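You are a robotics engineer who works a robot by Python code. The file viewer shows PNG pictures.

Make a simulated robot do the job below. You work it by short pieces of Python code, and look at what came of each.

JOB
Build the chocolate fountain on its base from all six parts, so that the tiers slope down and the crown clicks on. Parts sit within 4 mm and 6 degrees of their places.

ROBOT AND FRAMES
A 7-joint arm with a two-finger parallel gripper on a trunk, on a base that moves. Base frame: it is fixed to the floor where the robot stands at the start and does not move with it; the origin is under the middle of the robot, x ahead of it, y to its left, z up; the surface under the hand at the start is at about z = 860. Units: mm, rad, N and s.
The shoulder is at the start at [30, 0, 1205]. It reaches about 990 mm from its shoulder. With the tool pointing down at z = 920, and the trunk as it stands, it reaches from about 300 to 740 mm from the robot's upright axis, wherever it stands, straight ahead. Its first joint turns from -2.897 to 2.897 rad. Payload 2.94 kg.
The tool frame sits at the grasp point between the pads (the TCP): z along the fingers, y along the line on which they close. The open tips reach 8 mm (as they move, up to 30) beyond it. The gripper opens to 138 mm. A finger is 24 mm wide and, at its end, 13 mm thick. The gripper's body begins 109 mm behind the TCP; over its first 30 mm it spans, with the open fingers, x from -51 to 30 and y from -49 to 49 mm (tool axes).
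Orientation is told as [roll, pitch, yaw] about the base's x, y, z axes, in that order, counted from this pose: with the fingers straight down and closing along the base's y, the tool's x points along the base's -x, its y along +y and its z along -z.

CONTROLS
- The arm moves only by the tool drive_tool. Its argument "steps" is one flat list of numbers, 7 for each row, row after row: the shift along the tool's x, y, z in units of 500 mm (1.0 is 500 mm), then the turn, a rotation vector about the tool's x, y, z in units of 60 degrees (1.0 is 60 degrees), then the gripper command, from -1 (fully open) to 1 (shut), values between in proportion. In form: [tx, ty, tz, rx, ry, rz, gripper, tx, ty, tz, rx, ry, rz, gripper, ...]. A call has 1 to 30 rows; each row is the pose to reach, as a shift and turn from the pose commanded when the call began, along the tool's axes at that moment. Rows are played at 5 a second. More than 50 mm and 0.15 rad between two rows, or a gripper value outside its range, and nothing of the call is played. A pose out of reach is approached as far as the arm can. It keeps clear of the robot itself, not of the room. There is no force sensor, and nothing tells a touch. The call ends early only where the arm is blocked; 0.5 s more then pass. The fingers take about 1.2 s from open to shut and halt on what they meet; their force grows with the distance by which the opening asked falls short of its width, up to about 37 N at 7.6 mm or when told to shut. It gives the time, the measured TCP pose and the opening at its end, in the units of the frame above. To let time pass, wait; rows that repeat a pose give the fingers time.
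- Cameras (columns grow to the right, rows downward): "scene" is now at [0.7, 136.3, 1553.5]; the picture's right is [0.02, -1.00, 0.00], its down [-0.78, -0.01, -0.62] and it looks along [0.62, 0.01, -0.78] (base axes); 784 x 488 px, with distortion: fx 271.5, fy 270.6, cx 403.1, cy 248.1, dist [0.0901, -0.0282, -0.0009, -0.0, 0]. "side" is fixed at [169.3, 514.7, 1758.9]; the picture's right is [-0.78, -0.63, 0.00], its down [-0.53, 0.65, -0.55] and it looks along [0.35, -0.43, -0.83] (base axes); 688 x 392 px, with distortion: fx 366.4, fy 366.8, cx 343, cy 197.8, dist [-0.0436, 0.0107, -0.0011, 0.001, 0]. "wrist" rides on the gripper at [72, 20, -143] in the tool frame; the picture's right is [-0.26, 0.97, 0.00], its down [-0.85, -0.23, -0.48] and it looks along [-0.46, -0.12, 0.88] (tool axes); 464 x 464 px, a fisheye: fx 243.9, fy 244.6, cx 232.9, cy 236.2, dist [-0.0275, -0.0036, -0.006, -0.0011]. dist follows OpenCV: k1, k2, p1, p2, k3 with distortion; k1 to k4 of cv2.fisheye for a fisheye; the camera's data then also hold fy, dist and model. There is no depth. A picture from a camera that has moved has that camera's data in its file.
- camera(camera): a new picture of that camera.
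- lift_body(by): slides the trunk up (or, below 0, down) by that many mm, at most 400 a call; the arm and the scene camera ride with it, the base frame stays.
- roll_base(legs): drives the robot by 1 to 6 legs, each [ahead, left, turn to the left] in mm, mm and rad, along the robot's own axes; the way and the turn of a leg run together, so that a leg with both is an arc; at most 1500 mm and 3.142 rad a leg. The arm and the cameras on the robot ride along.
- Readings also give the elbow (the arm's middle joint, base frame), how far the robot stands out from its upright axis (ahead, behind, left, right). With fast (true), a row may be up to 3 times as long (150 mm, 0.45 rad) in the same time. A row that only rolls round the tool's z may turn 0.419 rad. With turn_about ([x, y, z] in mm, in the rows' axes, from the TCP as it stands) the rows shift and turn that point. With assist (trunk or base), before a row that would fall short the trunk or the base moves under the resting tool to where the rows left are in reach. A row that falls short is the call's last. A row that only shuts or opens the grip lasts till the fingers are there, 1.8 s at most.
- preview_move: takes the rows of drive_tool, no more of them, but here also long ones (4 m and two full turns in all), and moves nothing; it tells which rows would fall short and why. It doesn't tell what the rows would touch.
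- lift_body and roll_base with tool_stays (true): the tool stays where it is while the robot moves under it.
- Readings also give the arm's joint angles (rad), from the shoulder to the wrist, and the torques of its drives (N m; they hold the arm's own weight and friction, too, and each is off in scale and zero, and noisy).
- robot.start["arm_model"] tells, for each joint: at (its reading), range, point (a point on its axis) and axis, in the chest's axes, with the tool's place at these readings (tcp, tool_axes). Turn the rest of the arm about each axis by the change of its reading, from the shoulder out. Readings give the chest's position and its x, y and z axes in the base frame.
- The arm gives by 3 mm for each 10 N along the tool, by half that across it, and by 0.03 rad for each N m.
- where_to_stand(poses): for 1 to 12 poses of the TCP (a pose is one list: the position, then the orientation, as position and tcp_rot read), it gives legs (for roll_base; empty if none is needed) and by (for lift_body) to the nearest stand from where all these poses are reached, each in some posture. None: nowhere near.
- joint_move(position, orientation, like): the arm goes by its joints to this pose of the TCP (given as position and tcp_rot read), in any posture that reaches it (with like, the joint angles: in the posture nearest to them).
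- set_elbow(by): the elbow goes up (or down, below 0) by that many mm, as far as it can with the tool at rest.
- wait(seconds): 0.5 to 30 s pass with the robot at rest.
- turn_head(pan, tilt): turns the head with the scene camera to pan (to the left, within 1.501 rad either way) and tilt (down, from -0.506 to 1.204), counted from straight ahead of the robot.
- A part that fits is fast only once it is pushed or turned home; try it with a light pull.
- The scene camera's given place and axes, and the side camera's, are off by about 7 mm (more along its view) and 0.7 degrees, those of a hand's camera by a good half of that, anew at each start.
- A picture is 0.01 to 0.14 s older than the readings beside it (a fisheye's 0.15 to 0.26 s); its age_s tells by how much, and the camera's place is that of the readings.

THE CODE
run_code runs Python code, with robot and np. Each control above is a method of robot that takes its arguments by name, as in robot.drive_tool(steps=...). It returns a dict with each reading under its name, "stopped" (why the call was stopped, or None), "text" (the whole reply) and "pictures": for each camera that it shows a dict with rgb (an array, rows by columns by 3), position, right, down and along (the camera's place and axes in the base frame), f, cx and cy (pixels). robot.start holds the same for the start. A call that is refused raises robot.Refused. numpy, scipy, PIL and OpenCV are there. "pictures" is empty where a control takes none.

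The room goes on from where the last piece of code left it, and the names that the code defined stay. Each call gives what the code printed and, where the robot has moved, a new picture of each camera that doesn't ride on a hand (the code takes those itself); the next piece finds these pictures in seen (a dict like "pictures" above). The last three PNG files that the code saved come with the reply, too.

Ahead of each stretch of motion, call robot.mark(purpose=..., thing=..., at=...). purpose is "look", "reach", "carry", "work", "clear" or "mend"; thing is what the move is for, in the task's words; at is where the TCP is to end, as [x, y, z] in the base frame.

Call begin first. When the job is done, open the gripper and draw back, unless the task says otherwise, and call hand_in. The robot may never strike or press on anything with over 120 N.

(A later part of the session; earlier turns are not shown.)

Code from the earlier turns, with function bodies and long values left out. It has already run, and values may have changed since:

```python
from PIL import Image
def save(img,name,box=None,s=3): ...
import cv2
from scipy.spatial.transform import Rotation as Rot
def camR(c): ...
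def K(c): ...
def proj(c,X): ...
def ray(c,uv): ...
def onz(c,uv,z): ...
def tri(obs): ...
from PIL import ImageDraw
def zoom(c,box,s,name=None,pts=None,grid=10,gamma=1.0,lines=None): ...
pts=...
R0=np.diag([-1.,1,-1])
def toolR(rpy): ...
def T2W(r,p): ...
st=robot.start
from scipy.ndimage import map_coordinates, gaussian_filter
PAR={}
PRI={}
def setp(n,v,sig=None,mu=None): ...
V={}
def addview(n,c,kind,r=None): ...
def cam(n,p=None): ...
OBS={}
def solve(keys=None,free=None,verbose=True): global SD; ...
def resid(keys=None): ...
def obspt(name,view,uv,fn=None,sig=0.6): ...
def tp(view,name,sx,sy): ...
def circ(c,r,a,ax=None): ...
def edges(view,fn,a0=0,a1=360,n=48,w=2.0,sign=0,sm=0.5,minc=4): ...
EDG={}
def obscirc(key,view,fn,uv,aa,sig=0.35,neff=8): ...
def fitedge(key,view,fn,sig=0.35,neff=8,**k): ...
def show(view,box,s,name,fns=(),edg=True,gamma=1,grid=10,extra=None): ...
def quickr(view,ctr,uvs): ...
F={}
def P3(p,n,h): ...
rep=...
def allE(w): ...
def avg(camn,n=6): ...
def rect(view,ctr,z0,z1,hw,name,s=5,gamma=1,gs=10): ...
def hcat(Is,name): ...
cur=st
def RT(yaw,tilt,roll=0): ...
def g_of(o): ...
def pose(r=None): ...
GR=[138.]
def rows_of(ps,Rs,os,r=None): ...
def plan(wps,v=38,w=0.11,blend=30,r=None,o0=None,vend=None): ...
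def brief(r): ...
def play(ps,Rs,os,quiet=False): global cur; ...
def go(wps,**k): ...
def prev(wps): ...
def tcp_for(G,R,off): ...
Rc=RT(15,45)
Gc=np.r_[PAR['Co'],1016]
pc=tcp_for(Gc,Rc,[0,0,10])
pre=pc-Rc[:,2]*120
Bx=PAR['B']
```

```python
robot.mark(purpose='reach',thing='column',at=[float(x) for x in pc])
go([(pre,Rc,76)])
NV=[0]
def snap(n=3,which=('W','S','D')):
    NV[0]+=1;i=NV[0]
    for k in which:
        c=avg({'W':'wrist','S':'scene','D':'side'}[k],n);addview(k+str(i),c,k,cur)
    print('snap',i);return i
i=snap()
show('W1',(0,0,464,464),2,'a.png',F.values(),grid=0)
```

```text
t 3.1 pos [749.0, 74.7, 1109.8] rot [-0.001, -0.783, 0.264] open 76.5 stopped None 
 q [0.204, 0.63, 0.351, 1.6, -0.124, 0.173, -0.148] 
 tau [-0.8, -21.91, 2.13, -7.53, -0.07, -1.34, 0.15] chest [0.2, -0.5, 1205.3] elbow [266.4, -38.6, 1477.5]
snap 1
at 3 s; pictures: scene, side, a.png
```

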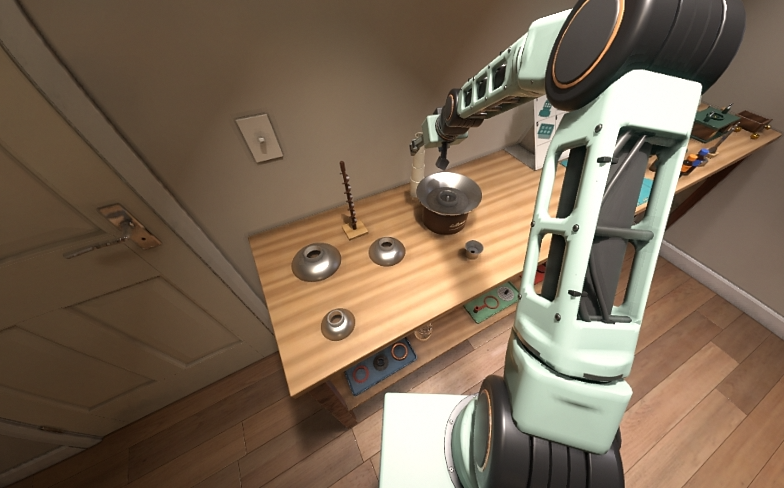

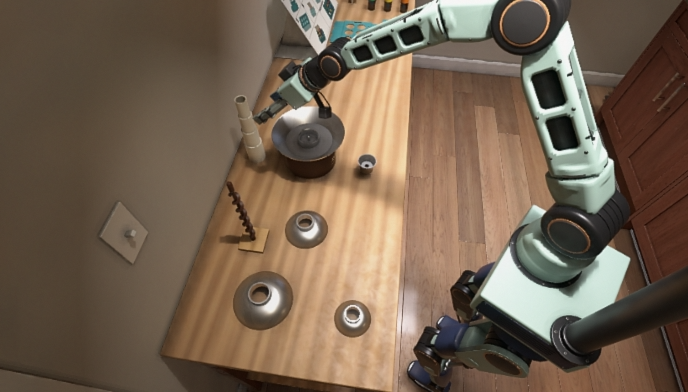

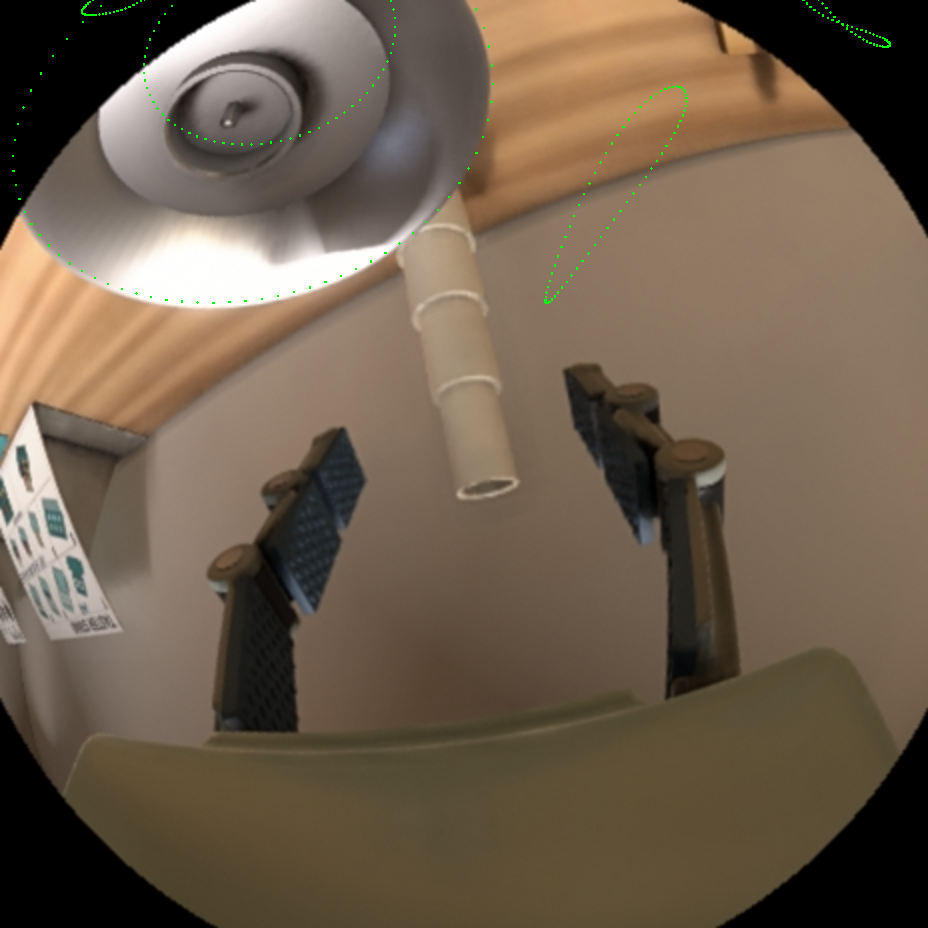

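```python
zoom(cam('W1'),(65,10,175,110),10,'a.png')
zoom(cam('W1'),(185,85,275,260),7,'b.png')
zoom(cam('W1'),(95,170,375,320),5,'c.png',gamma=.7)
```

```text
at 3 s; pictures: a.png, b.png, c.png
```

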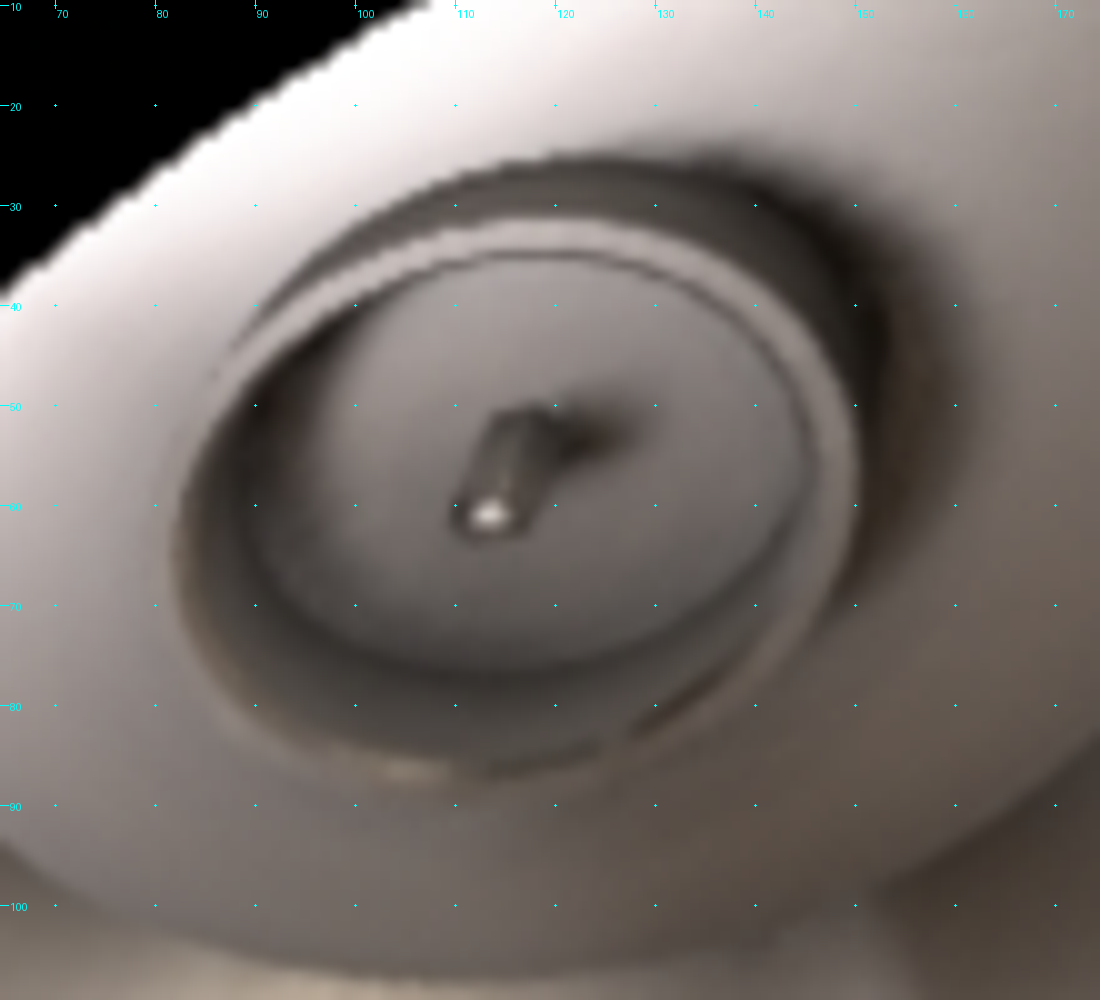

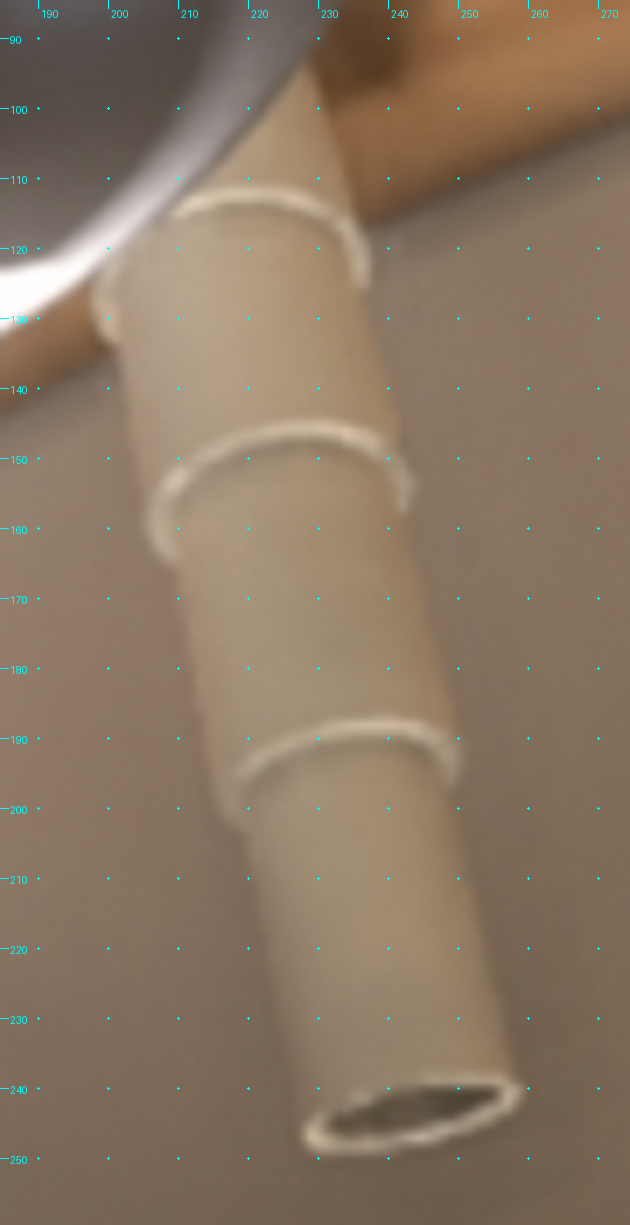

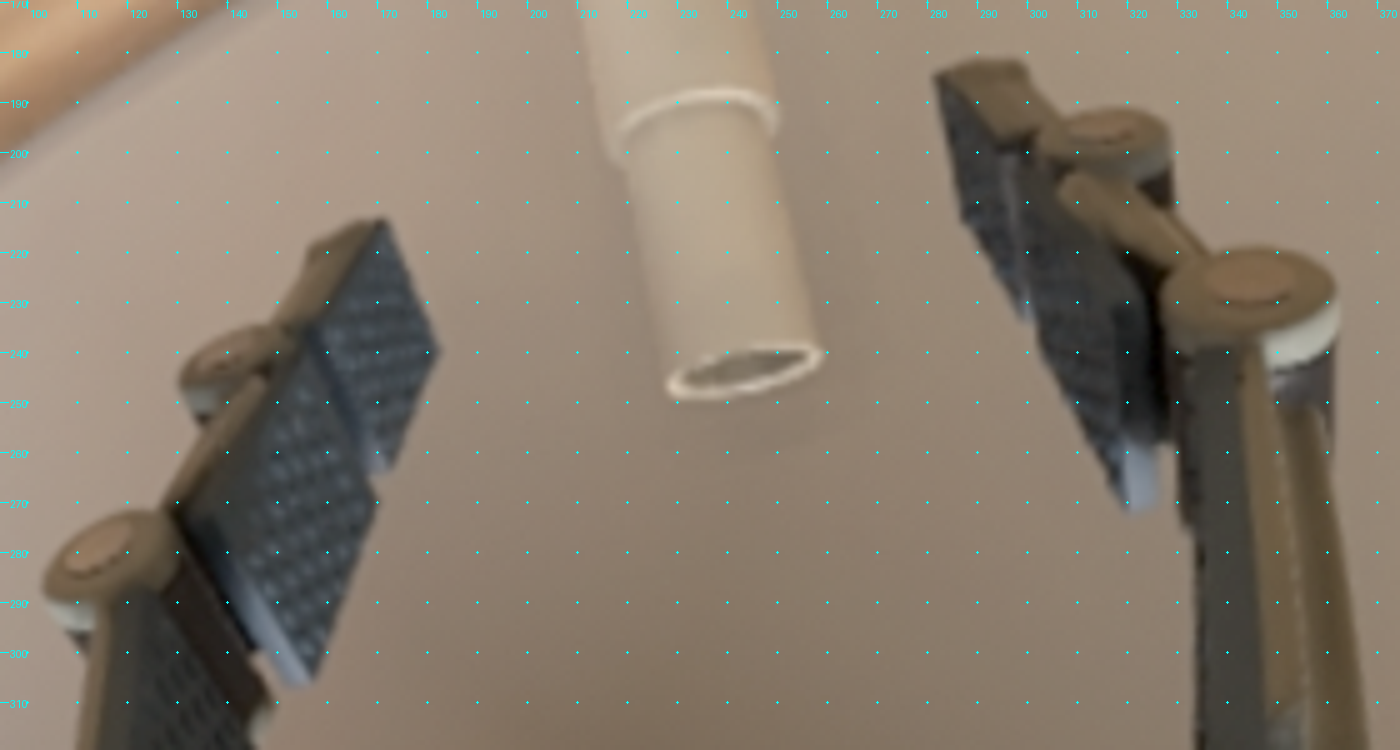

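```python
VS=[.002,.002,.002,.6,.6,.6]
setp('vW0',np.zeros(6),VS);setp('vW1',np.zeros(6),VS)
obspt('pin','W1',(113.4,60.8),rep['pin'],.7);obspt('coltop','W1',(243.4,243.6),rep['coltop'],.4)
setp('tip76',[12,38.5,26],[.5,.7,4])
for (sx,sy),uv in {(1,-1):(171.5,213),(-1,-1):(182.6,239.8),(1,1):(281.2,184.3),(-1,1):(286.6,213.8)}.items(): obspt(f'tip{sx}{sy}','W1',uv,tp('W1','tip76',sx,sy),0.6)
solve(verbose=False)
setp('sock',[31,27.5,102,86],15) # r out, r in, top h, floor h
setp('rfloor',[68],15)
F['so']=lambda p:(P3(p,'B',p['sock'][2]),p['sock'][0]);F['sob']=lambda p:(P3(p,'B',p['sock'][3]),p['sock'][0])
F['sib']=lambda p:(P3(p,'B',p['sock'][3]),p['sock'][1]);F['floor']=lambda p:(P3(p,'B',p['sock'][3]),p['rfloor'][0])
setp('cr',[26,22.5,19,15.5],3);setp('ch',[67,123,179],10)
for k in range(3): F['st%d'%k]=lambda p,k=k:(P3(p,'Co',p['ch'][k]),(p['cr'][k]+p['cr'][k+1])/2)
F['ctop']=lambda p:(P3(p,'Co',p['hcol'][0]),p['cr'][3])
def manual(key,view,fn,uvs,sig=0.5,neff=8):
    uvs=np.array(uvs,float);g=fn(PAR);a=np.linspace(0,2*np.pi,1440);q=proj(cam(view),circ(g[0],g[1],a,g[2] if len(g)>2 else None))
    aa=np.array([a[np.argmin(np.linalg.norm(q-u,axis=1))] for u in uvs]);obscirc(key,view,fn,uvs,aa,sig,neff)
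for it in range(3):
    manual('so','W1',F['so'],[(90,43),(100,35.3),(110,31.8),(120,31),(130,33),(140,38.7),(147,46.5),(150.4,57),(148,68),(81.3,65),(85,78),(110,89),(130,85)])
    manual('sob','W1',F['sob'],[(90,40),(100,31.8),(110,27),(120,25.2)],.7)
    manual('sib','W1',F['sib'],[(100,74),(110,77),(120,76.8),(130,73.6),(140,66),(89,60)],.8)
    manual('st0','W1',F['st0'],[(212,113.8),(220,112.1),(230,114.3),(235.8,121),(199.3,128)])
    manual('st1','W1',F['st1'],[(207,158),(210,152.6),(220,147),(230,145.8),(238,148),(242.3,154)])
    manual('st2','W1',F['st2'],[(220,194.2),(230,189.2),(240,188.2),(247,190),(249.3,194)])
    solve(verbose=False)
fitedge('bowl','W1',F['bowl'],a0=-70,a1=100,w=2.5);fitedge('floor','W1',F['floor'],a0=-80,a1=100,w=4,sig=.6)
def cyl_edges(view,fn,w=2,n=10,sides=(1,-1),sign=0,minc=3):
    """fn(p)->(point0,point1,r)"""
    c=cam(view);a,b,r=fn(PAR);im=gaussian_filter(np.asarray(c['rgb']).astype(float),(.5,.5,0));out=[]
    ax=(b-a)/np.linalg.norm(b-a);d=a-c['position'];d-=ax*(d@ax);D=np.linalg.norm(d);d/=D;e=np.cross(ax,d);s=np.arange(-w-.5,w+.51,0.1)
    for sd in sides:
        off=r*(sd*e*np.sqrt(1-(r/D)**2)-d*r/D)
        for t in np.linspace(0,1,n):
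            X=a+(b-a)*t+off;p=proj(c,X)[0];tt=proj(c,X+ax*.1)[0]-p;tt/=np.linalg.norm(tt);nn=np.array([tt[1],-tt[0]]);nn*=np.sign(nn@(p-proj(c,X-off)[0]))
            q=p+s[:,None]*nn
            pr=np.mean([np.stack([map_coordinates(im[...,k],[q[:,1]+o*tt[1],q[:,0]+o*tt[0]],order=3,prefilter=False,mode='nearest') for k in range(3)],1) for o in(-1,0,1)],0)
            dd=pr[10:]-pr[:-10];m=np.linalg.norm(dd,axis=1) if sign==0 else sign*dd.mean(1);j=np.argmax(m)
            if 0<j<len(m)-1 and m[j]>minc: out.append((*(p+s[j+5]*nn),sd))
    return np.array(out)
def obscyl(key,view,fn,E,sig=.35,neff=4):
    uv=E[:,:2];sd=E[:,2];sg=sig*np.sqrt(max(1,len(uv)/neff));EDG[key+'@'+view]=(view,fn,uv)
    c0=cam(view);dc=ray(c0,uv)@camR(c0).T
    def f(p,C):
        c=C(view);a,b,r=fn(p);ax=(b-a)/np.linalg.norm(b-a);d=dc@camR(c);n=np.cross(ax,d);n/=np.linalg.norm(n,axis=1)[:,None]
        dist=n@(c['position']-a);rng=np.linalg.norm((a+b)/2-c['position'])
        return (dist-sd*r)*c['f']/rng/sg
    OBS[key+'@'+view]=f
def fitcyl(key,view,fn,sig=.35,neff=4,**k):
    E=cyl_edges(view,fn,**k)
    if len(E)>1: obscyl(key,view,fn,E,sig,neff)
    else: print('no edge',key,view)
def csec(k,h0,h1): return lambda p:(P3(p,'Co',h0),P3(p,'Co',h1),p['cr'][k])
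for it in range(2):
    fitcyl('c3','W1',csec(3,188,228));fitcyl('c2','W1',csec(2,132,172));fitcyl('c1','W1',csec(1,78,118));fitcyl('c0','W1',csec(0,25,60),sides=(1,))
    fitcyl('c3','S0',csec(3,188,228),sig=.5);fitcyl('c0','D0',csec(0,5,60),sig=.5);fitcyl('c1','D0',csec(1,78,118),sig=.5)
    solve(verbose=it==1)
resid([k for k in OBS if k.endswith('W1')])
show('W1',(5,0,275,260),5,'a.png',[F[k] for k in('bowl','so','sob','sib','floor','st0','st1','st2','ctop')],grid=0)
```

```text
cost 79.46404938486803
cS [-0.0068, -0.0021, 0.0108, 0.368, 0.1848, -1.8037] +- [0.002, 0.002, 0.002, 1.514, 1.837, 2.132]
cD [0.0051, -0.0096, -0.0069, 1.8632, 0.1457, -0.5322] +- [0.002, 0.003, 0.002, 2.684, 2.534, 2.969]
cW [-0.0033, -0.0032, -0.0035, 4.6168, 3.5531, 4.9252] +- [0.002, 0.002, 0.002, 0.531, 0.797, 1.141]
augtop [634.6, 311.0, 1128.5] +- [2.0, 1.6, 2.0]
h1 [588.2, 322.4] +- [2.7, 1.9]
h2 [623.3, 263.9] +- [2.9, 1.9]
h3 [646.1, 356.8] +- [3.0, 2.0]
tipopen [12.0, 69.8, 5.4] +- [0.3, 0.6, 1.1]
j1 [12.6, 84.4, -71.6] +- [0.8, 0.9, 1.3]
j2 [13.2, 82.5, -33.4] +- [0.8, 0.8, 1.5]
zt [861.0] +- [2.4]
tc1 [593.1, 656.2] +- [2.8, 3.2]
L [498.8, 412.5] +- [1.2, 1.7]
M [545.7, 196.3] +- [1.3, 0.8]
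Sm [296.4, 310.1] +- [1.0, 1.3]
B [699.5, 0.8] +- [1.5, 0.4]
Cr [539.5, -76.5] +- [2.9, 2.2]
Co [841.4, 97.8] +- [2.1, 0.5]
rims [75.0, 59.8, 44.9] +- [0.4, 0.3, 0.3]
hts [49.0, 46.0, 42.8] +- [1.9, 2.6, 2.2]
bowl [105.7, 122.6] +- [0.5, 1.5]
brad [76.5] +- [0.9]
crim [28.5, 38.0] +- [20.0, 20.0]
hpin [103.3] +- [1.8]
hch [17.8] +- [5.2]
hcol [234.1] +- [1.8]
hrim [0.8] +- [0.7]
hh [8.5] +- [2.9]
vW0 [-0.0003, 0.0, 0.0004, -0.4483, 0.0199, -0.2126] +- [0.002, 0.002, 0.002, 0.481, 0.531, 0.577]
vW1 [-0.0002, -0.0005, -0.001, 0.7143, 0.1848, 0.2836] +- [0.002, 0.002, 0.002, 0.483, 0.538, 0.578]
tip76 [11.8, 40.9, 25.9] +- [0.2, 0.4, 2.0]
sock [31.5, 27.8, 103.9, 87.5] +- [0.3, 0.5, 1.6, 1.7]
rfloor [69.5] +- [0.6]
cr [26.4, 23.2, 19.7, 15.6] +- [0.3, 0.3, 0.2, 0.2]
ch [69.6, 124.5, 179.3] +- [1.8, 1.6, 1.7]
pin@W1 [0.6, 0.6]
coltop@W1 [-0.2, 0.2]
tip1-1@W1 [1.1, 0.1]
tip-1-1@W1 [0.8, 0.1]
tip11@W1 [-0.7, 0.3]
tip-11@W1 [0.2, 0.7]
so@W1 ('rms', 1.11, 13)
sob@W1 [-1.3, -0.5, -0.5, -0.2]
sib@W1 ('rms', 0.44, 6)
st0@W1 ('rms', 0.37, 5)
st1@W1 ('rms', 0.2, 6)
st2@W1 ('rms', 0.42, 5)
bowl@W1 ('rms', 0.46, 47)
floor@W1 ('rms', 0.36, 41)
c3@W1 ('rms', 0.5, 20)
c2@W1 ('rms', 0.63, 20)
c1@W1 ('rms', 0.94, 18)
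c0@W1 ('rms', 0.26, 10)
at 3 s; pictures: a.png
```

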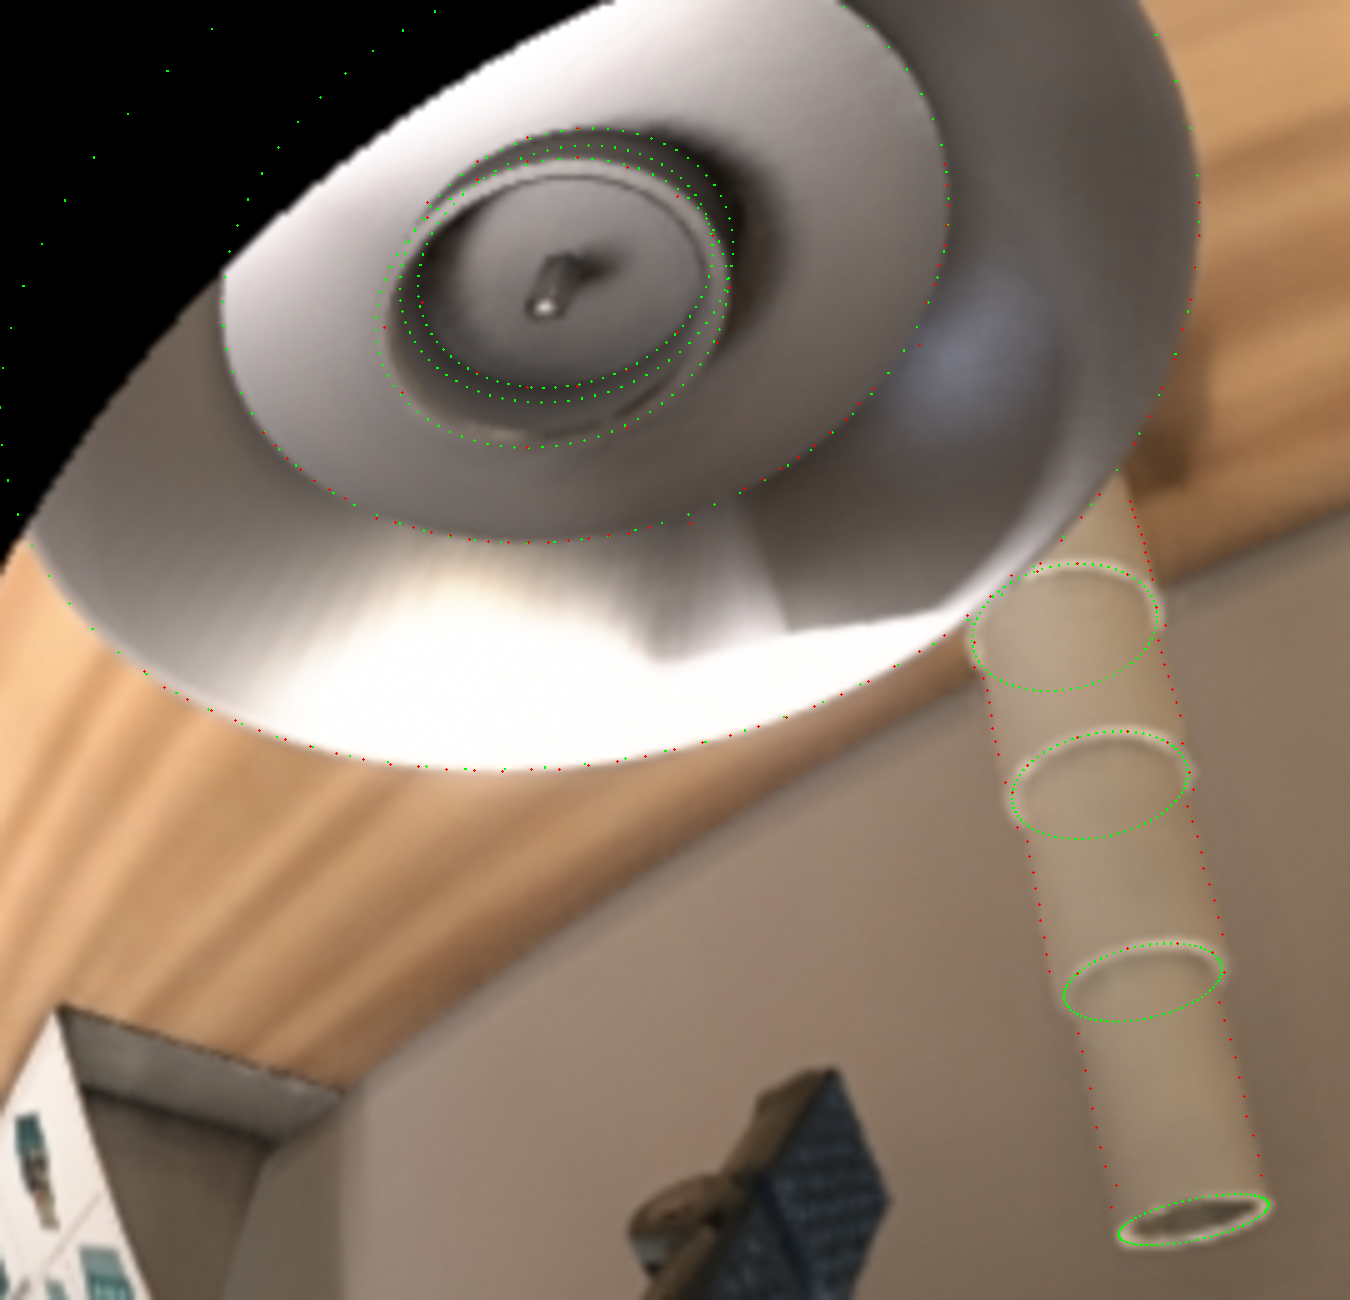

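```python
PRI['tip76']=(np.array([12,38.5,26.]),np.array([.5,2.5,4]));PRI['tipopen']=(np.array([12,69,8.]),np.array([.7,2,2]))
manual('so','W1',F['so'],[(90,43),(100,35.3),(110,31.8),(120,31),(130,33),(140,38.7),(147,46.5),(150.4,57),(148,68)])
solve(verbose=False)
for k in('cW','B','Co','zt','tip76','tipopen','sock','cr','ch'):print(k,PAR[k].round(3),SD[k].round(3))
Gc=np.r_[PAR['Co'],1018];pc=tcp_for(Gc,Rc,[0,0,10])
robot.mark(purpose='reach',thing='column',at=[float(x) for x in pc])
go([(pc,Rc,62)],v=28)
```

```text
cW [-5.000e-03 -3.000e-03 -3.000e-03  4.678e+00  3.238e+00  4.340e+00] [0.003 0.002 0.002 0.532 0.857 1.19 ]
B [697.606   0.9  ] [1.51 0.41]
Co [839.282  97.72 ] [2.122 0.536]
zt [861.832] [2.426]
tip76 [11.97  41.911 28.686] [0.24  0.494 2.292]
tipopen [12.04  70.384  6.255] [0.289 0.707 1.359]
sock [ 31.715  27.576 105.736  87.623] [0.304 0.548 1.803 1.716]
cr [26.313 23.128 19.639 15.579] [0.338 0.257 0.236 0.207]
ch [ 68.838 123.656 178.251] [1.759 1.647 1.671]
t 5.0 pos [833.8, 96.1, 1023.4] rot [-0.003, -0.783, 0.265] open 62.5 stopped None 
 q [0.079, 0.969, 0.272, 1.222, -0.15, 0.202, -0.143] 
 tau [-0.56, -25.79, 2.38, -7.67, -0.06, -1.43, 0.1] chest [0.2, -0.4, 1205.3] elbow [347.3, -17.5, 1380.5]
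at 5 s; pictures: scene, side
```

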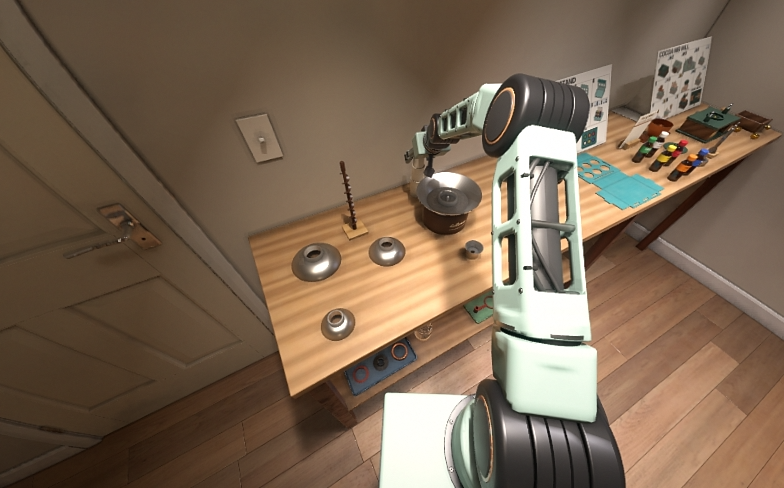

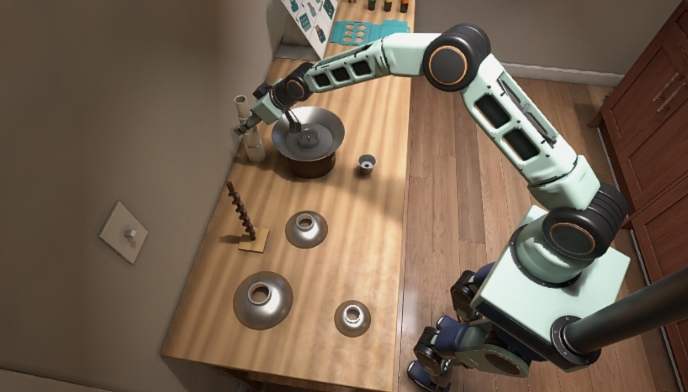

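```python
i=snap()
for n in('W0','W1','W2'):
    c=V[n]['c'];p,R=pose(V[n]['r']);print(n,((c['position']-p)@R).round(2),(camR(c)@R).round(4).tolist())
show('W2',(0,0,464,464),2,'a.png',[F[k] for k in('bowl','st0','st1','st2','ctop')],grid=0)
```

```text
snap 2
W0 [  72.08   17.53 -142.82] [[-0.2629, 0.9648, 0.0001], [-0.8487, -0.2312, -0.4758], [-0.459, -0.1251, 0.8796]]
W1 [  73.29   16.59 -140.68] [[-0.2622, 0.965, 0.0017], [-0.848, -0.2295, -0.4778], [-0.4607, -0.1267, 0.8785]]
W2 [  71.56   16.13 -141.81] [[-0.2619, 0.9651, -0.0001], [-0.8478, -0.2301, -0.4778], [-0.4611, -0.1251, 0.8785]]
at 5 s; pictures: a.png
```

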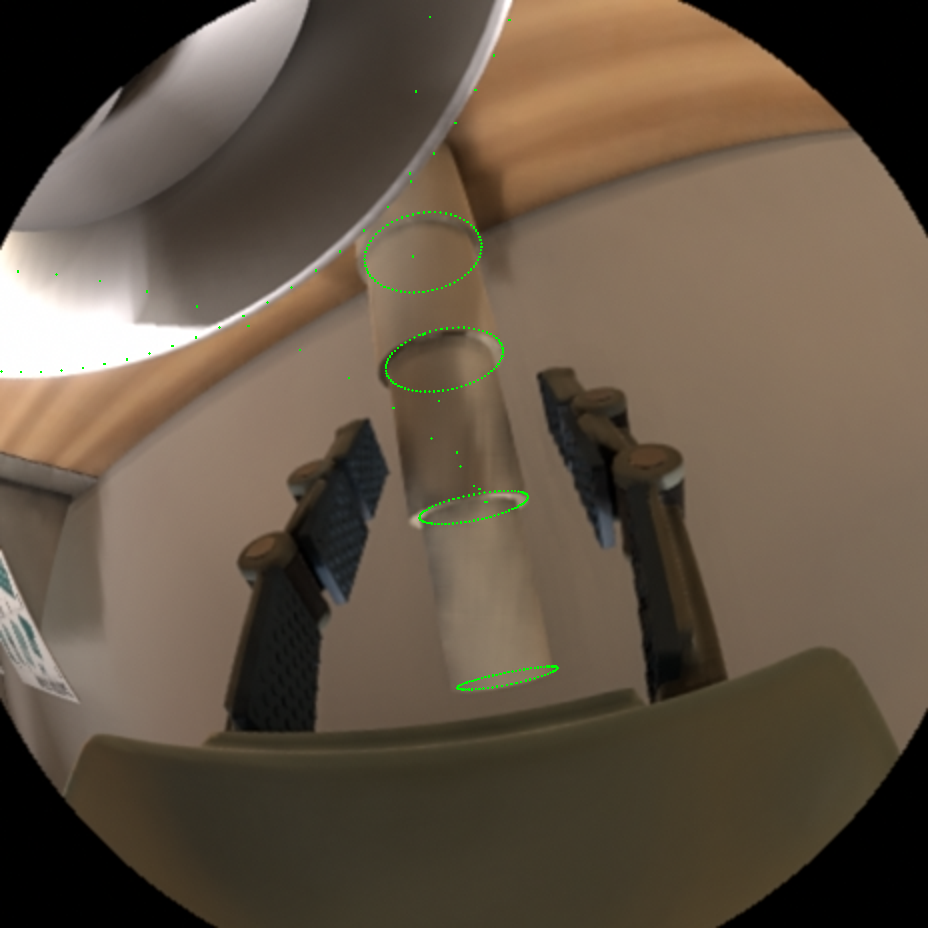

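```python
r=robot.camera(camera='wrist');print({k:v for k,v in r.items() if k!='pictures'},r['pictures']['wrist']['position'],V['W2']['c']['position'])
r=robot.preview_move(steps=[0,0,0,0,0,0,g_of(62)]);print({k:v for k,v in r.items() if k!='pictures'})
AM=st['arm_model']
def FK(q,chest=None,full=False):
    T=np.eye(4);pts_=[]
    for j in range(7):
        Rj=Rot.from_rotvec(np.array(AM['axis'][j])/np.linalg.norm(AM['axis'][j])*(q[j]-AM['at'][j])).as_matrix();pj=np.array(AM['point'][j])
        pts_.append(T[:3,:3]@pj+T[:3,3])
        A=np.eye(4);A[:3,:3]=Rj;A[:3,3]=pj-Rj@pj;T=T@A
    ch=np.array(chest if chest is not None else st['chest position'])
    p=T[:3,:3]@np.array(AM['tcp'])+T[:3,3]+ch;R=T[:3,:3]@np.array(AM['tool_axes']).T
    return (p,R,np.array(pts_)+ch) if full else (p,R)
for n in('W0','W1','W2'):
    r=V[n]['r'];p,R=FK(r['joint angles']);print(p.round(1),r['position'],Rot.from_matrix(R@R0.T).as_euler('xyz').round(4),r['tcp_rot'])
zoom(cam('W2'),(165,90,325,360),5,'a.png',gamma=.8)
```

```text
{'stopped': None, 'text': 'taken', 'taken': ''} [ 684.    72.6 1073.4] [ 684.    72.6 1073.4]
{'stopped': None, 'text': 'every row is in reach', 'every row is in reach': ''}
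[ 432.2   23.  1184.8] [431.8, 23.1, 1182.8] [-0.0003 -0.0007  0.0013] [-0.001, 0.0, 0.001]
[ 750.4   73.8 1110. ] [749.0, 74.7, 1109.8] [-0.0013 -0.7848  0.2629] [-0.001, -0.783, 0.264]
[ 834.9   95.1 1023.4] [833.8, 96.1, 1023.4] [-0.0023 -0.7848  0.2659] [-0.003, -0.783, 0.265]
at 5 s; pictures: scene, side, a.png
```

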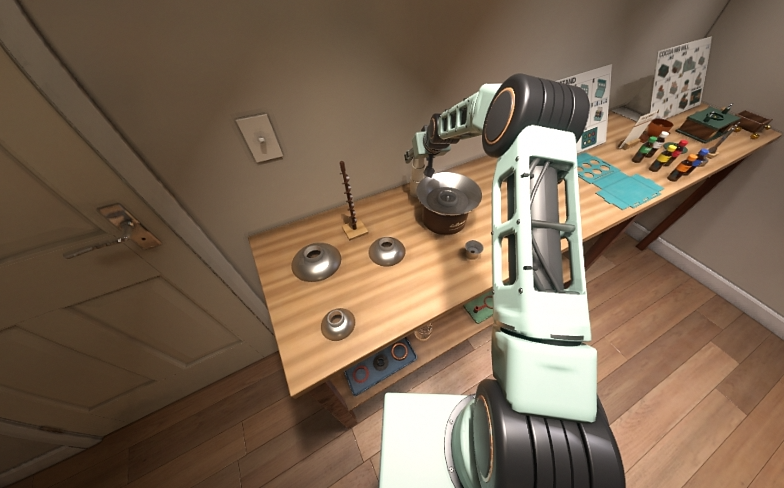

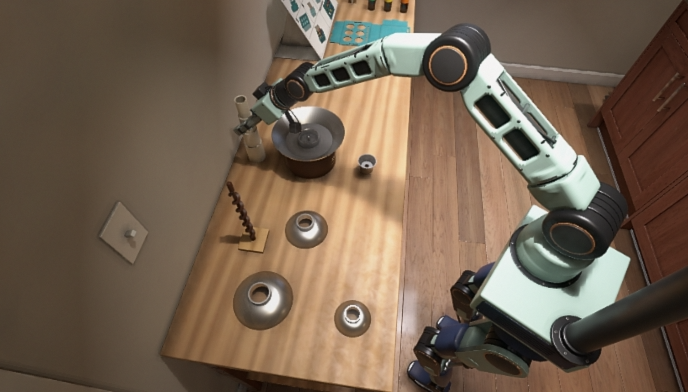

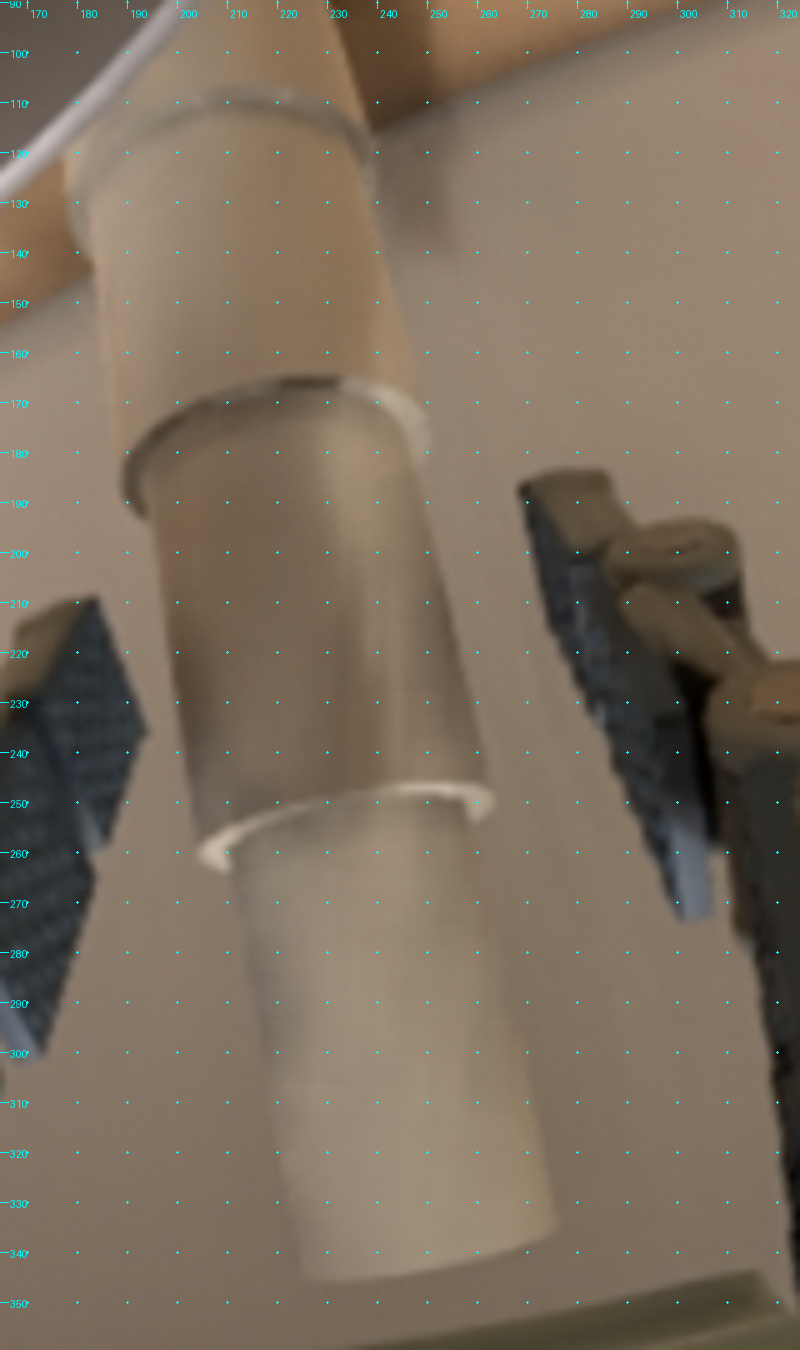

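```python
MP=np.array([72.5,17.5,-141.7]);MR=Rot.from_matrix(np.array([camR(V[n]['c'])@pose(V[n]['r'])[1] for n in('W0','W1','W2')])).mean().as_matrix()
TP={}
def fuse(r,c=None):
    p1,R1=pose_read(r);p2,R2=FK(r['joint angles'],np.array(r['chest position']) if abs(r['chest position'][2]-1205.3)>1 else None)
    ps=[p1,p2];Rs=[R1,R2]
    if c is not None:
        R3=camR(c).T@MR;Rs.append(R3)
    R=Rot.from_matrix(np.array(Rs)).mean().as_matrix()
    if c is not None: ps.append(np.array(c['position'])-R@MP)
    return np.mean(ps,0),R,np.array(ps)
def pose_read(r): return np.array(r['position'],float),toolR(r['tcp_rot'])
def settool(i):
    v=V['W%d'%i];p,R,ps=fuse(v['r'],v['c']);TP[i]=(p,R);setp('t%d'%i,np.zeros(6),[.0015]*3+[.6]*3);return ps
def tool(i,p=None):
    p=p or PAR;d=p['t%d'%i];P0,R=TP[i];return P0+d[3:],Rot.from_rotvec(d[:3]).as_matrix()@R
def cam(n,p=None):
    p=p or PAR; v=V[n];c=dict(v['c']);d=p['c'+v['kind']]
    if v['kind']=='W':
        P0,Rt=tool(int(n[1:]),p);R=MR@Rt.T;pos=P0+Rt@MP
    else:
        b=V[v['kind']+'0']['c'] if np.linalg.norm(c['position']-V[v['kind']+'0']['c']['position'])<3 else c
        R=camR(b);pos=np.array(b['position'])
    R2=Rot.from_rotvec(d[:3]).as_matrix()@R
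    c['position']=pos+d[3:]@R;c['right'],c['down'],c['along']=R2;return c
for n in('vW0','vW1'): PAR.pop(n);PRI.pop(n)
for i in range(3): print(settool(i).round(1).tolist())
def inT(i,p,x):
    P0,R=tool(i,p);return P0+np.array(x)@R.T
def tp(view,name,sx,sy): return lambda p:inT(int(view[1:]),p,p[name]*[sx,sy,1])
for (sx,sy),uv in {(1,-1):(131.3,234.0),(-1,-1):(144.2,260.7),(1,1):(327.8,182.3),(-1,1):(331.2,215.5)}.items(): obspt(f'tip{sx}{sy}','W0',uv,tp('W0','tipopen',sx,sy),0.6)
for (sx,sy),uv in {(1,-1):(409.8,116.6),(-1,-1):(400.6,111.6)}.items(): obspt(f'tip{sx}{sy}','D0',uv,tp('D0','tipopen',sx,sy),0.8)
for (sx,sy),uv in {(1,-1):(495.8,206.3),(-1,-1):(493.8,198.5)}.items(): obspt(f'tip{sx}{sy}','S0',uv,tp('S0','tipopen',sx,sy),1)
obspt('j1+','W0',(418.8,230),tp('W0','j1',1,1));obspt('j1-','W0',(64,308.7),tp('W0','j1',1,-1))
obspt('j2+','W0',(373,197.2),tp('W0','j2',1,1));obspt('j2-','W0',(93.3,265.8),tp('W0','j2',1,-1))
obspt('j1+','S0',(422.8,172.3),tp('S0','j1',1,1));obspt('j1-','S0',(517.2,173.3),tp('S0','j1',1,-1))
obspt('j2+','S0',(421.9,190),tp('S0','j2',1,1));obspt('j2-','S0',(509.3,191),tp('S0','j2',1,-1))
for (sx,sy),uv in {(1,-1):(171.5,213),(-1,-1):(182.6,239.8),(1,1):(281.2,184.3),(-1,1):(286.6,213.8)}.items(): obspt(f'tip{sx}{sy}','W1',uv,tp('W1','tip76',sx,sy),0.6)
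setp('tip62',[12,31.2,28],[.5,2.5,4])
for (sx,sy),uv in {(1,-1):(184,208.8),(-1,-1):(194.4,236),(1,1):(268,186.3)}.items(): obspt(f'tip{sx}{sy}','W2',uv,tp('W2','tip62',sx,sy),0.6)
solve(verbose=False)
for it in range(2):
    manual('st0','W2',F['st0'],[(180,126),(190,116.5),(200,111.3),(215,109.3),(228,112),(237,119)],.7)
    manual('st1','W2',F['st1'],[(191,186),(197,175.5),(210,169),(225,166.8),(240,168.3),(248,175)],.7)
    manual('st2','W2',F['st2'],[(207.5,260),(215,254.3),(230,249.6),(248,247.2),(260.5,249.5)],.6)
    manual('ctop','W2',F['ctop'],[(228,345.5),(240,345.2),(255,342.7),(270,337.8)],.5)
    solve(verbose=False)
    fitcyl('c3','W2',csec(3,188,228));fitcyl('c2','W2',csec(2,132,172));fitcyl('c1','W2',csec(1,78,118));fitcyl('c0','W2',csec(0,25,60),sides=(1,))
    fitedge('bowl','W2',F['bowl'],a0=0,a1=75,w=3,neff=5)
    solve(verbose=it==1)
resid([k for k in OBS if k.endswith('W2') or k.endswith('W1')])
p,R=tool(2);print('column axis in tool',(np.r_[PAR['Co'],1018]-p)@R,'up in tool',R[2])
```

```text
[[431.8, 23.1, 1182.8], [432.2, 23.0, 1184.8], [432.2, 23.2, 1183.9]]
[[749.0, 74.7, 1109.8], [750.4, 73.8, 1110.0], [749.4, 73.7, 1108.6]]
[[833.8, 96.1, 1023.4], [834.9, 95.1, 1023.4], [834.7, 95.1, 1024.3]]
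cost 108.63008377487719
cS [-0.0056, -0.0031, 0.0102, 0.2779, -0.9392, -0.981] +- [0.002, 0.002, 0.002, 1.68, 1.844, 2.133]
cD [0.0056, -0.0108, -0.0074, 1.943, -0.9124, 1.4678] +- [0.002, 0.003, 0.002, 2.716, 2.551, 2.692]
cW [-0.0056, -0.0007, -0.0041, 4.6627, 3.5413, 4.4632] +- [0.002, 0.002, 0.001, 0.353, 0.697, 1.083]
augtop [633.4, 309.6, 1129.1] +- [2.0, 1.4, 1.9]
h1 [587.0, 320.9] +- [2.7, 1.8]
h2 [621.9, 262.6] +- [2.8, 1.8]
h3 [644.7, 355.1] +- [2.9, 1.8]
tipopen [12.0, 70.4, 7.2] +- [0.2, 0.6, 1.3]
j1 [13.2, 84.4, -70.7] +- [0.7, 0.8, 1.3]
j2 [13.8, 82.5, -32.6] +- [0.7, 0.8, 1.5]
zt [862.8] +- [2.0]
tc1 [592.1, 653.6] +- [2.8, 2.8]
L [497.9, 410.8] +- [1.3, 1.4]
M [544.5, 195.3] +- [1.3, 0.8]
Sm [296.2, 309.0] +- [1.2, 1.2]
B [696.6, 0.5] +- [1.3, 0.5]
Cr [538.1, -76.5] +- [2.8, 2.2]
Co [840.7, 96.5] +- [1.5, 0.5]
rims [74.7, 59.6, 44.7] +- [0.3, 0.3, 0.2]
hts [48.8, 45.9, 42.9] +- [1.9, 2.6, 2.2]
bowl [104.8, 123.0] +- [0.4, 1.4]
brad [75.4] +- [0.9]
crim [28.5, 38.0] +- [20.0, 20.0]
hpin [104.3] +- [1.7]
hch [17.8] +- [5.2]
hcol [232.1] +- [1.7]
hrim [0.9] +- [0.7]
hh [8.4] +- [2.9]
tip76 [11.9, 41.5, 25.9] +- [0.2, 0.4, 1.5]
sock [31.4, 27.4, 107.4, 89.3] +- [0.3, 0.5, 1.8, 1.7]
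rfloor [68.6] +- [0.6]
cr [26.5, 23.1, 19.4, 15.7] +- [0.2, 0.2, 0.1, 0.1]
ch [68.9, 122.9, 177.4] +- [1.6, 1.5, 1.6]
t0 [0.0, 0.0, 0.0, 0.1, -0.1, 0.3] +- [0.001, 0.001, 0.001, 0.567, 0.528, 0.561]
t1 [0.0, -0.0, -0.0, -0.1, -0.2, -0.2] +- [0.001, 0.001, 0.001, 0.466, 0.403, 0.441]
t2 [-0.0, 0.0, 0.0, -0.0, 0.3, -0.1] +- [0.001, 0.001, 0.001, 0.501, 0.446, 0.479]
tip62 [12.0, 32.0, 27.7] +- [0.3, 0.4, 1.5]
pin@W1 [0.2, 0.2]
coltop@W1 [-0.3, -0.5]
tip1-1@W1 [0.6, 0.1]
tip-1-1@W1 [0.2, 0.0]
tip11@W1 [-0.2, -0.1]
tip-11@W1 [0.7, 0.1]
so@W1 ('rms', 0.82, 9)
sob@W1 [-0.3, 0.5, 0.3, 0.6]
sib@W1 ('rms', 0.66, 6)
st0@W1 ('rms', 0.99, 5)
st1@W1 ('rms', 0.6, 6)
st2@W1 ('rms', 0.54, 5)
bowl@W1 ('rms', 0.48, 47)
floor@W1 ('rms', 0.38, 41)
c3@W1 ('rms', 0.5, 20)
c2@W1 ('rms', 0.74, 20)
c1@W1 ('rms', 0.95, 18)
c0@W1 ('rms', 0.26, 10)
tip1-1@W2 [-0.3, -0.2]
tip-1-1@W2 [-0.2, -0.0]
tip11@W2 [-0.3, 0.2]
st0@W2 ('rms', 1.11, 6)
st1@W2 ('rms', 0.53, 6)
st2@W2 ('rms', 0.26, 5)
ctop@W2 [-0.3, 0.2, 0.4, -0.9]
c3@W2 ('rms', 0.69, 15)
c2@W2 ('rms', 0.35, 20)
c1@W2 ('rms', 1.06, 18)
c0@W2 ('rms', 0.11, 10)
bowl@W2 ('rms', 1.07, 34)
column axis in tool [-0.45816145 -0.88077724  8.30346266] up in tool [-0.70568272 -0.00229983 -0.70852425]
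at 5 s; pictures: none, as the robot has not moved
```

```python
EST=[tool(2)]
def pose(r=None): return EST[0]
_play=play
def play(ps,Rs,os,quiet=False):
    global cur
    assert len(ps)<=30,len(ps)
    cur=robot.drive_tool(steps=rows_of(ps,Rs,os));GR[0]=float(os[-1])
    p,R,_=fuse(cur);EST[0]=(p,R)
    if not quiet: brief(cur);print(' est',p.round(1),Rot.from_matrix(R@R0.T).as_euler('xyz',degrees=True).round(2),'aim',np.round(ps[-1],1))
    if cur['stopped']: print(cur['text'])
    return cur
def grip(o):
    p,R=pose();keep=EST[0];r=play([p],[R],[o]);return r
def snap(n=3,which=('W','S','D')):
    NV[0]+=1;i=NV[0]
    for k in which:
        c=avg({'W':'wrist','S':'scene','D':'side'}[k],n);addview(k+str(i),c,k,cur)
    ps=settool(i);EST[0]=TP[i]
    print('snap',i,TP[i][0].round(1),ps.std(0).round(1));return i
p,R=pose()
grip(0)
i=snap()
zoom(cam('W3'),(130,60,360,370),4,'a.png',gamma=.8)
```

```text
t 5.7 pos [833.9, 95.8, 1023.5] rot [-0.001, -0.783, 0.265] open 38.9 stopped None 
 q [0.08, 0.969, 0.272, 1.222, -0.15, 0.202, -0.143] 
 tau [-0.69, -25.64, 2.5, -7.91, -0.05, -1.28, 0.11] chest [0.2, -0.5, 1205.3] elbow [347.3, -17.5, 1380.5]
 est [ 834.4   95.1 1023.5] [ -0.09 -44.91  15.18] aim [ 834.5   95.7 1023.6]
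snap 3 [ 834.6   94.9 1023.7] [0.5 0.6 0.4]
at 6 s; pictures: scene, side, a.png
```

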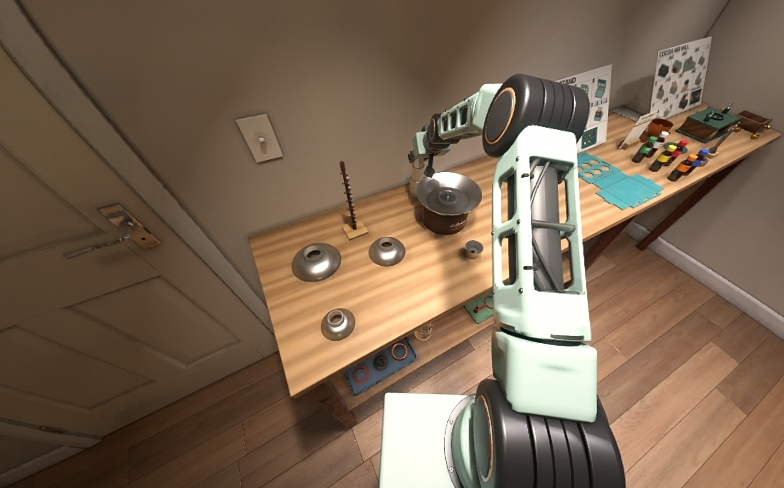

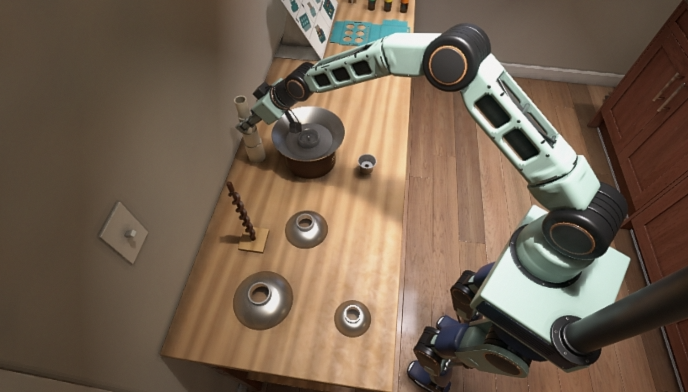

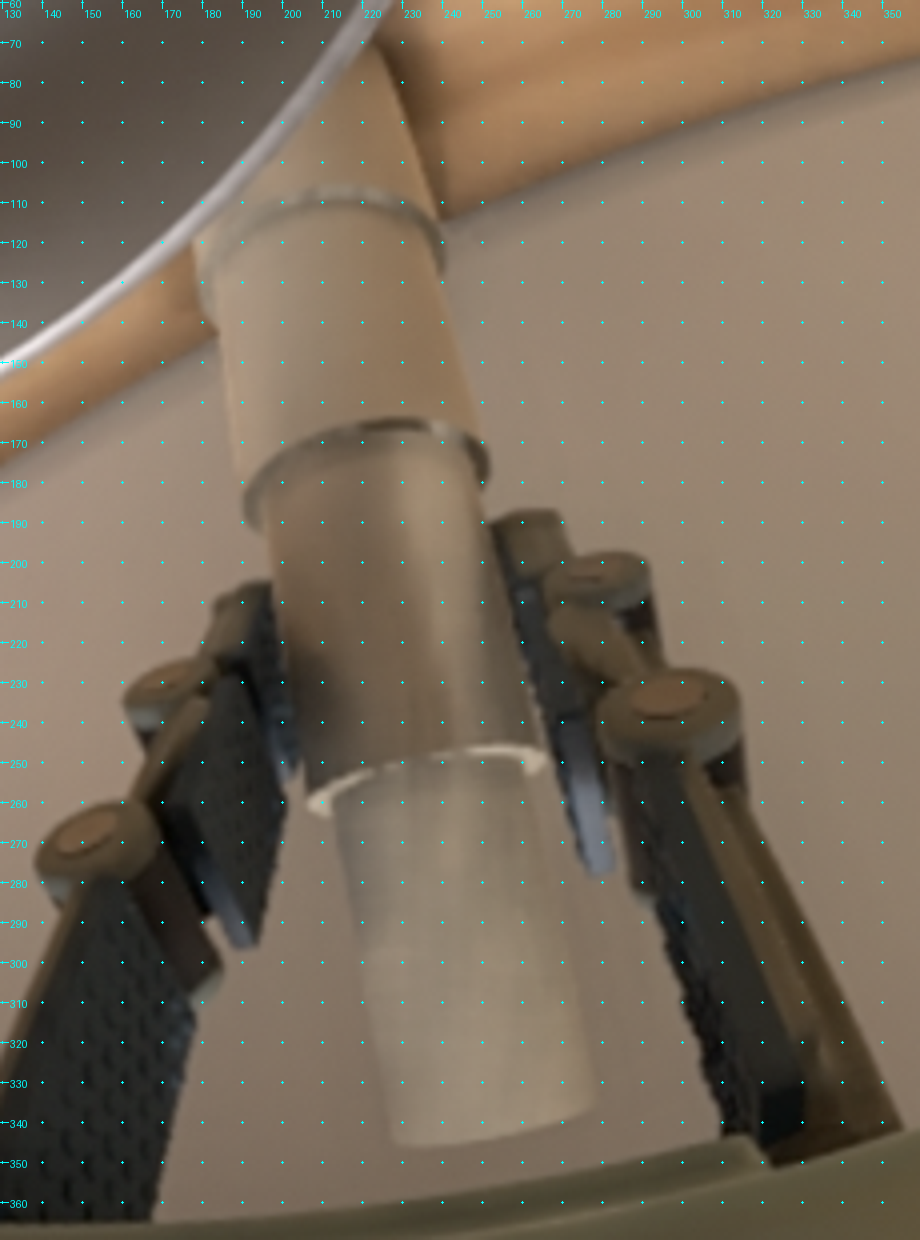

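```python
p,R=pose()
upT=np.array([-0.7057,0,-0.7085]);upT/=np.linalg.norm(upT)
botT=np.array([-0.46,0,8.3])-155.2*upT
zt=PAR['zt'][0]
hov=tcp_for([*PAR['B'],zt+107+15],Rc,botT)
top=zt+123+22
robot.mark(purpose='carry',thing='column',at=[float(x) for x in tcp_for([*PAR['B'],zt+89],Rc,botT)])
go([(p+[0,0,top-zt+5],Rc,0),(tcp_for([*PAR['B'],top+5],Rc,botT),Rc,0),(hov,Rc,0)],v=32,blend=25)
i=snap()
show('W4',(0,0,464,464),2,'a.png',[F[k] for k in('bowl','so','floor')],grid=0)
```

```text
t 8.8 pos [691.0, -1.9, 1145.5] rot [0.004, -0.786, 0.257] open 38.9 stopped None 
 q [0.59, 0.482, 0.616, 1.801, 0.031, 0.188, -0.422] 
 tau [-1.11, -18.93, 2.96, -8.88, 0.0, -1.58, 0.17] chest [0.4, -0.5, 1205.3] elbow [198.1, -91.2, 1511.4]
 est [ 690.9   -2.1 1146.1] [  0.16 -45.14  14.7 ] aim [ 690.3   -1.2 1145.5]
snap 4 [ 690.3   -1.6 1145.6] [0.8 0.7 0.8]
at 9 s; pictures: scene, side, a.png
```

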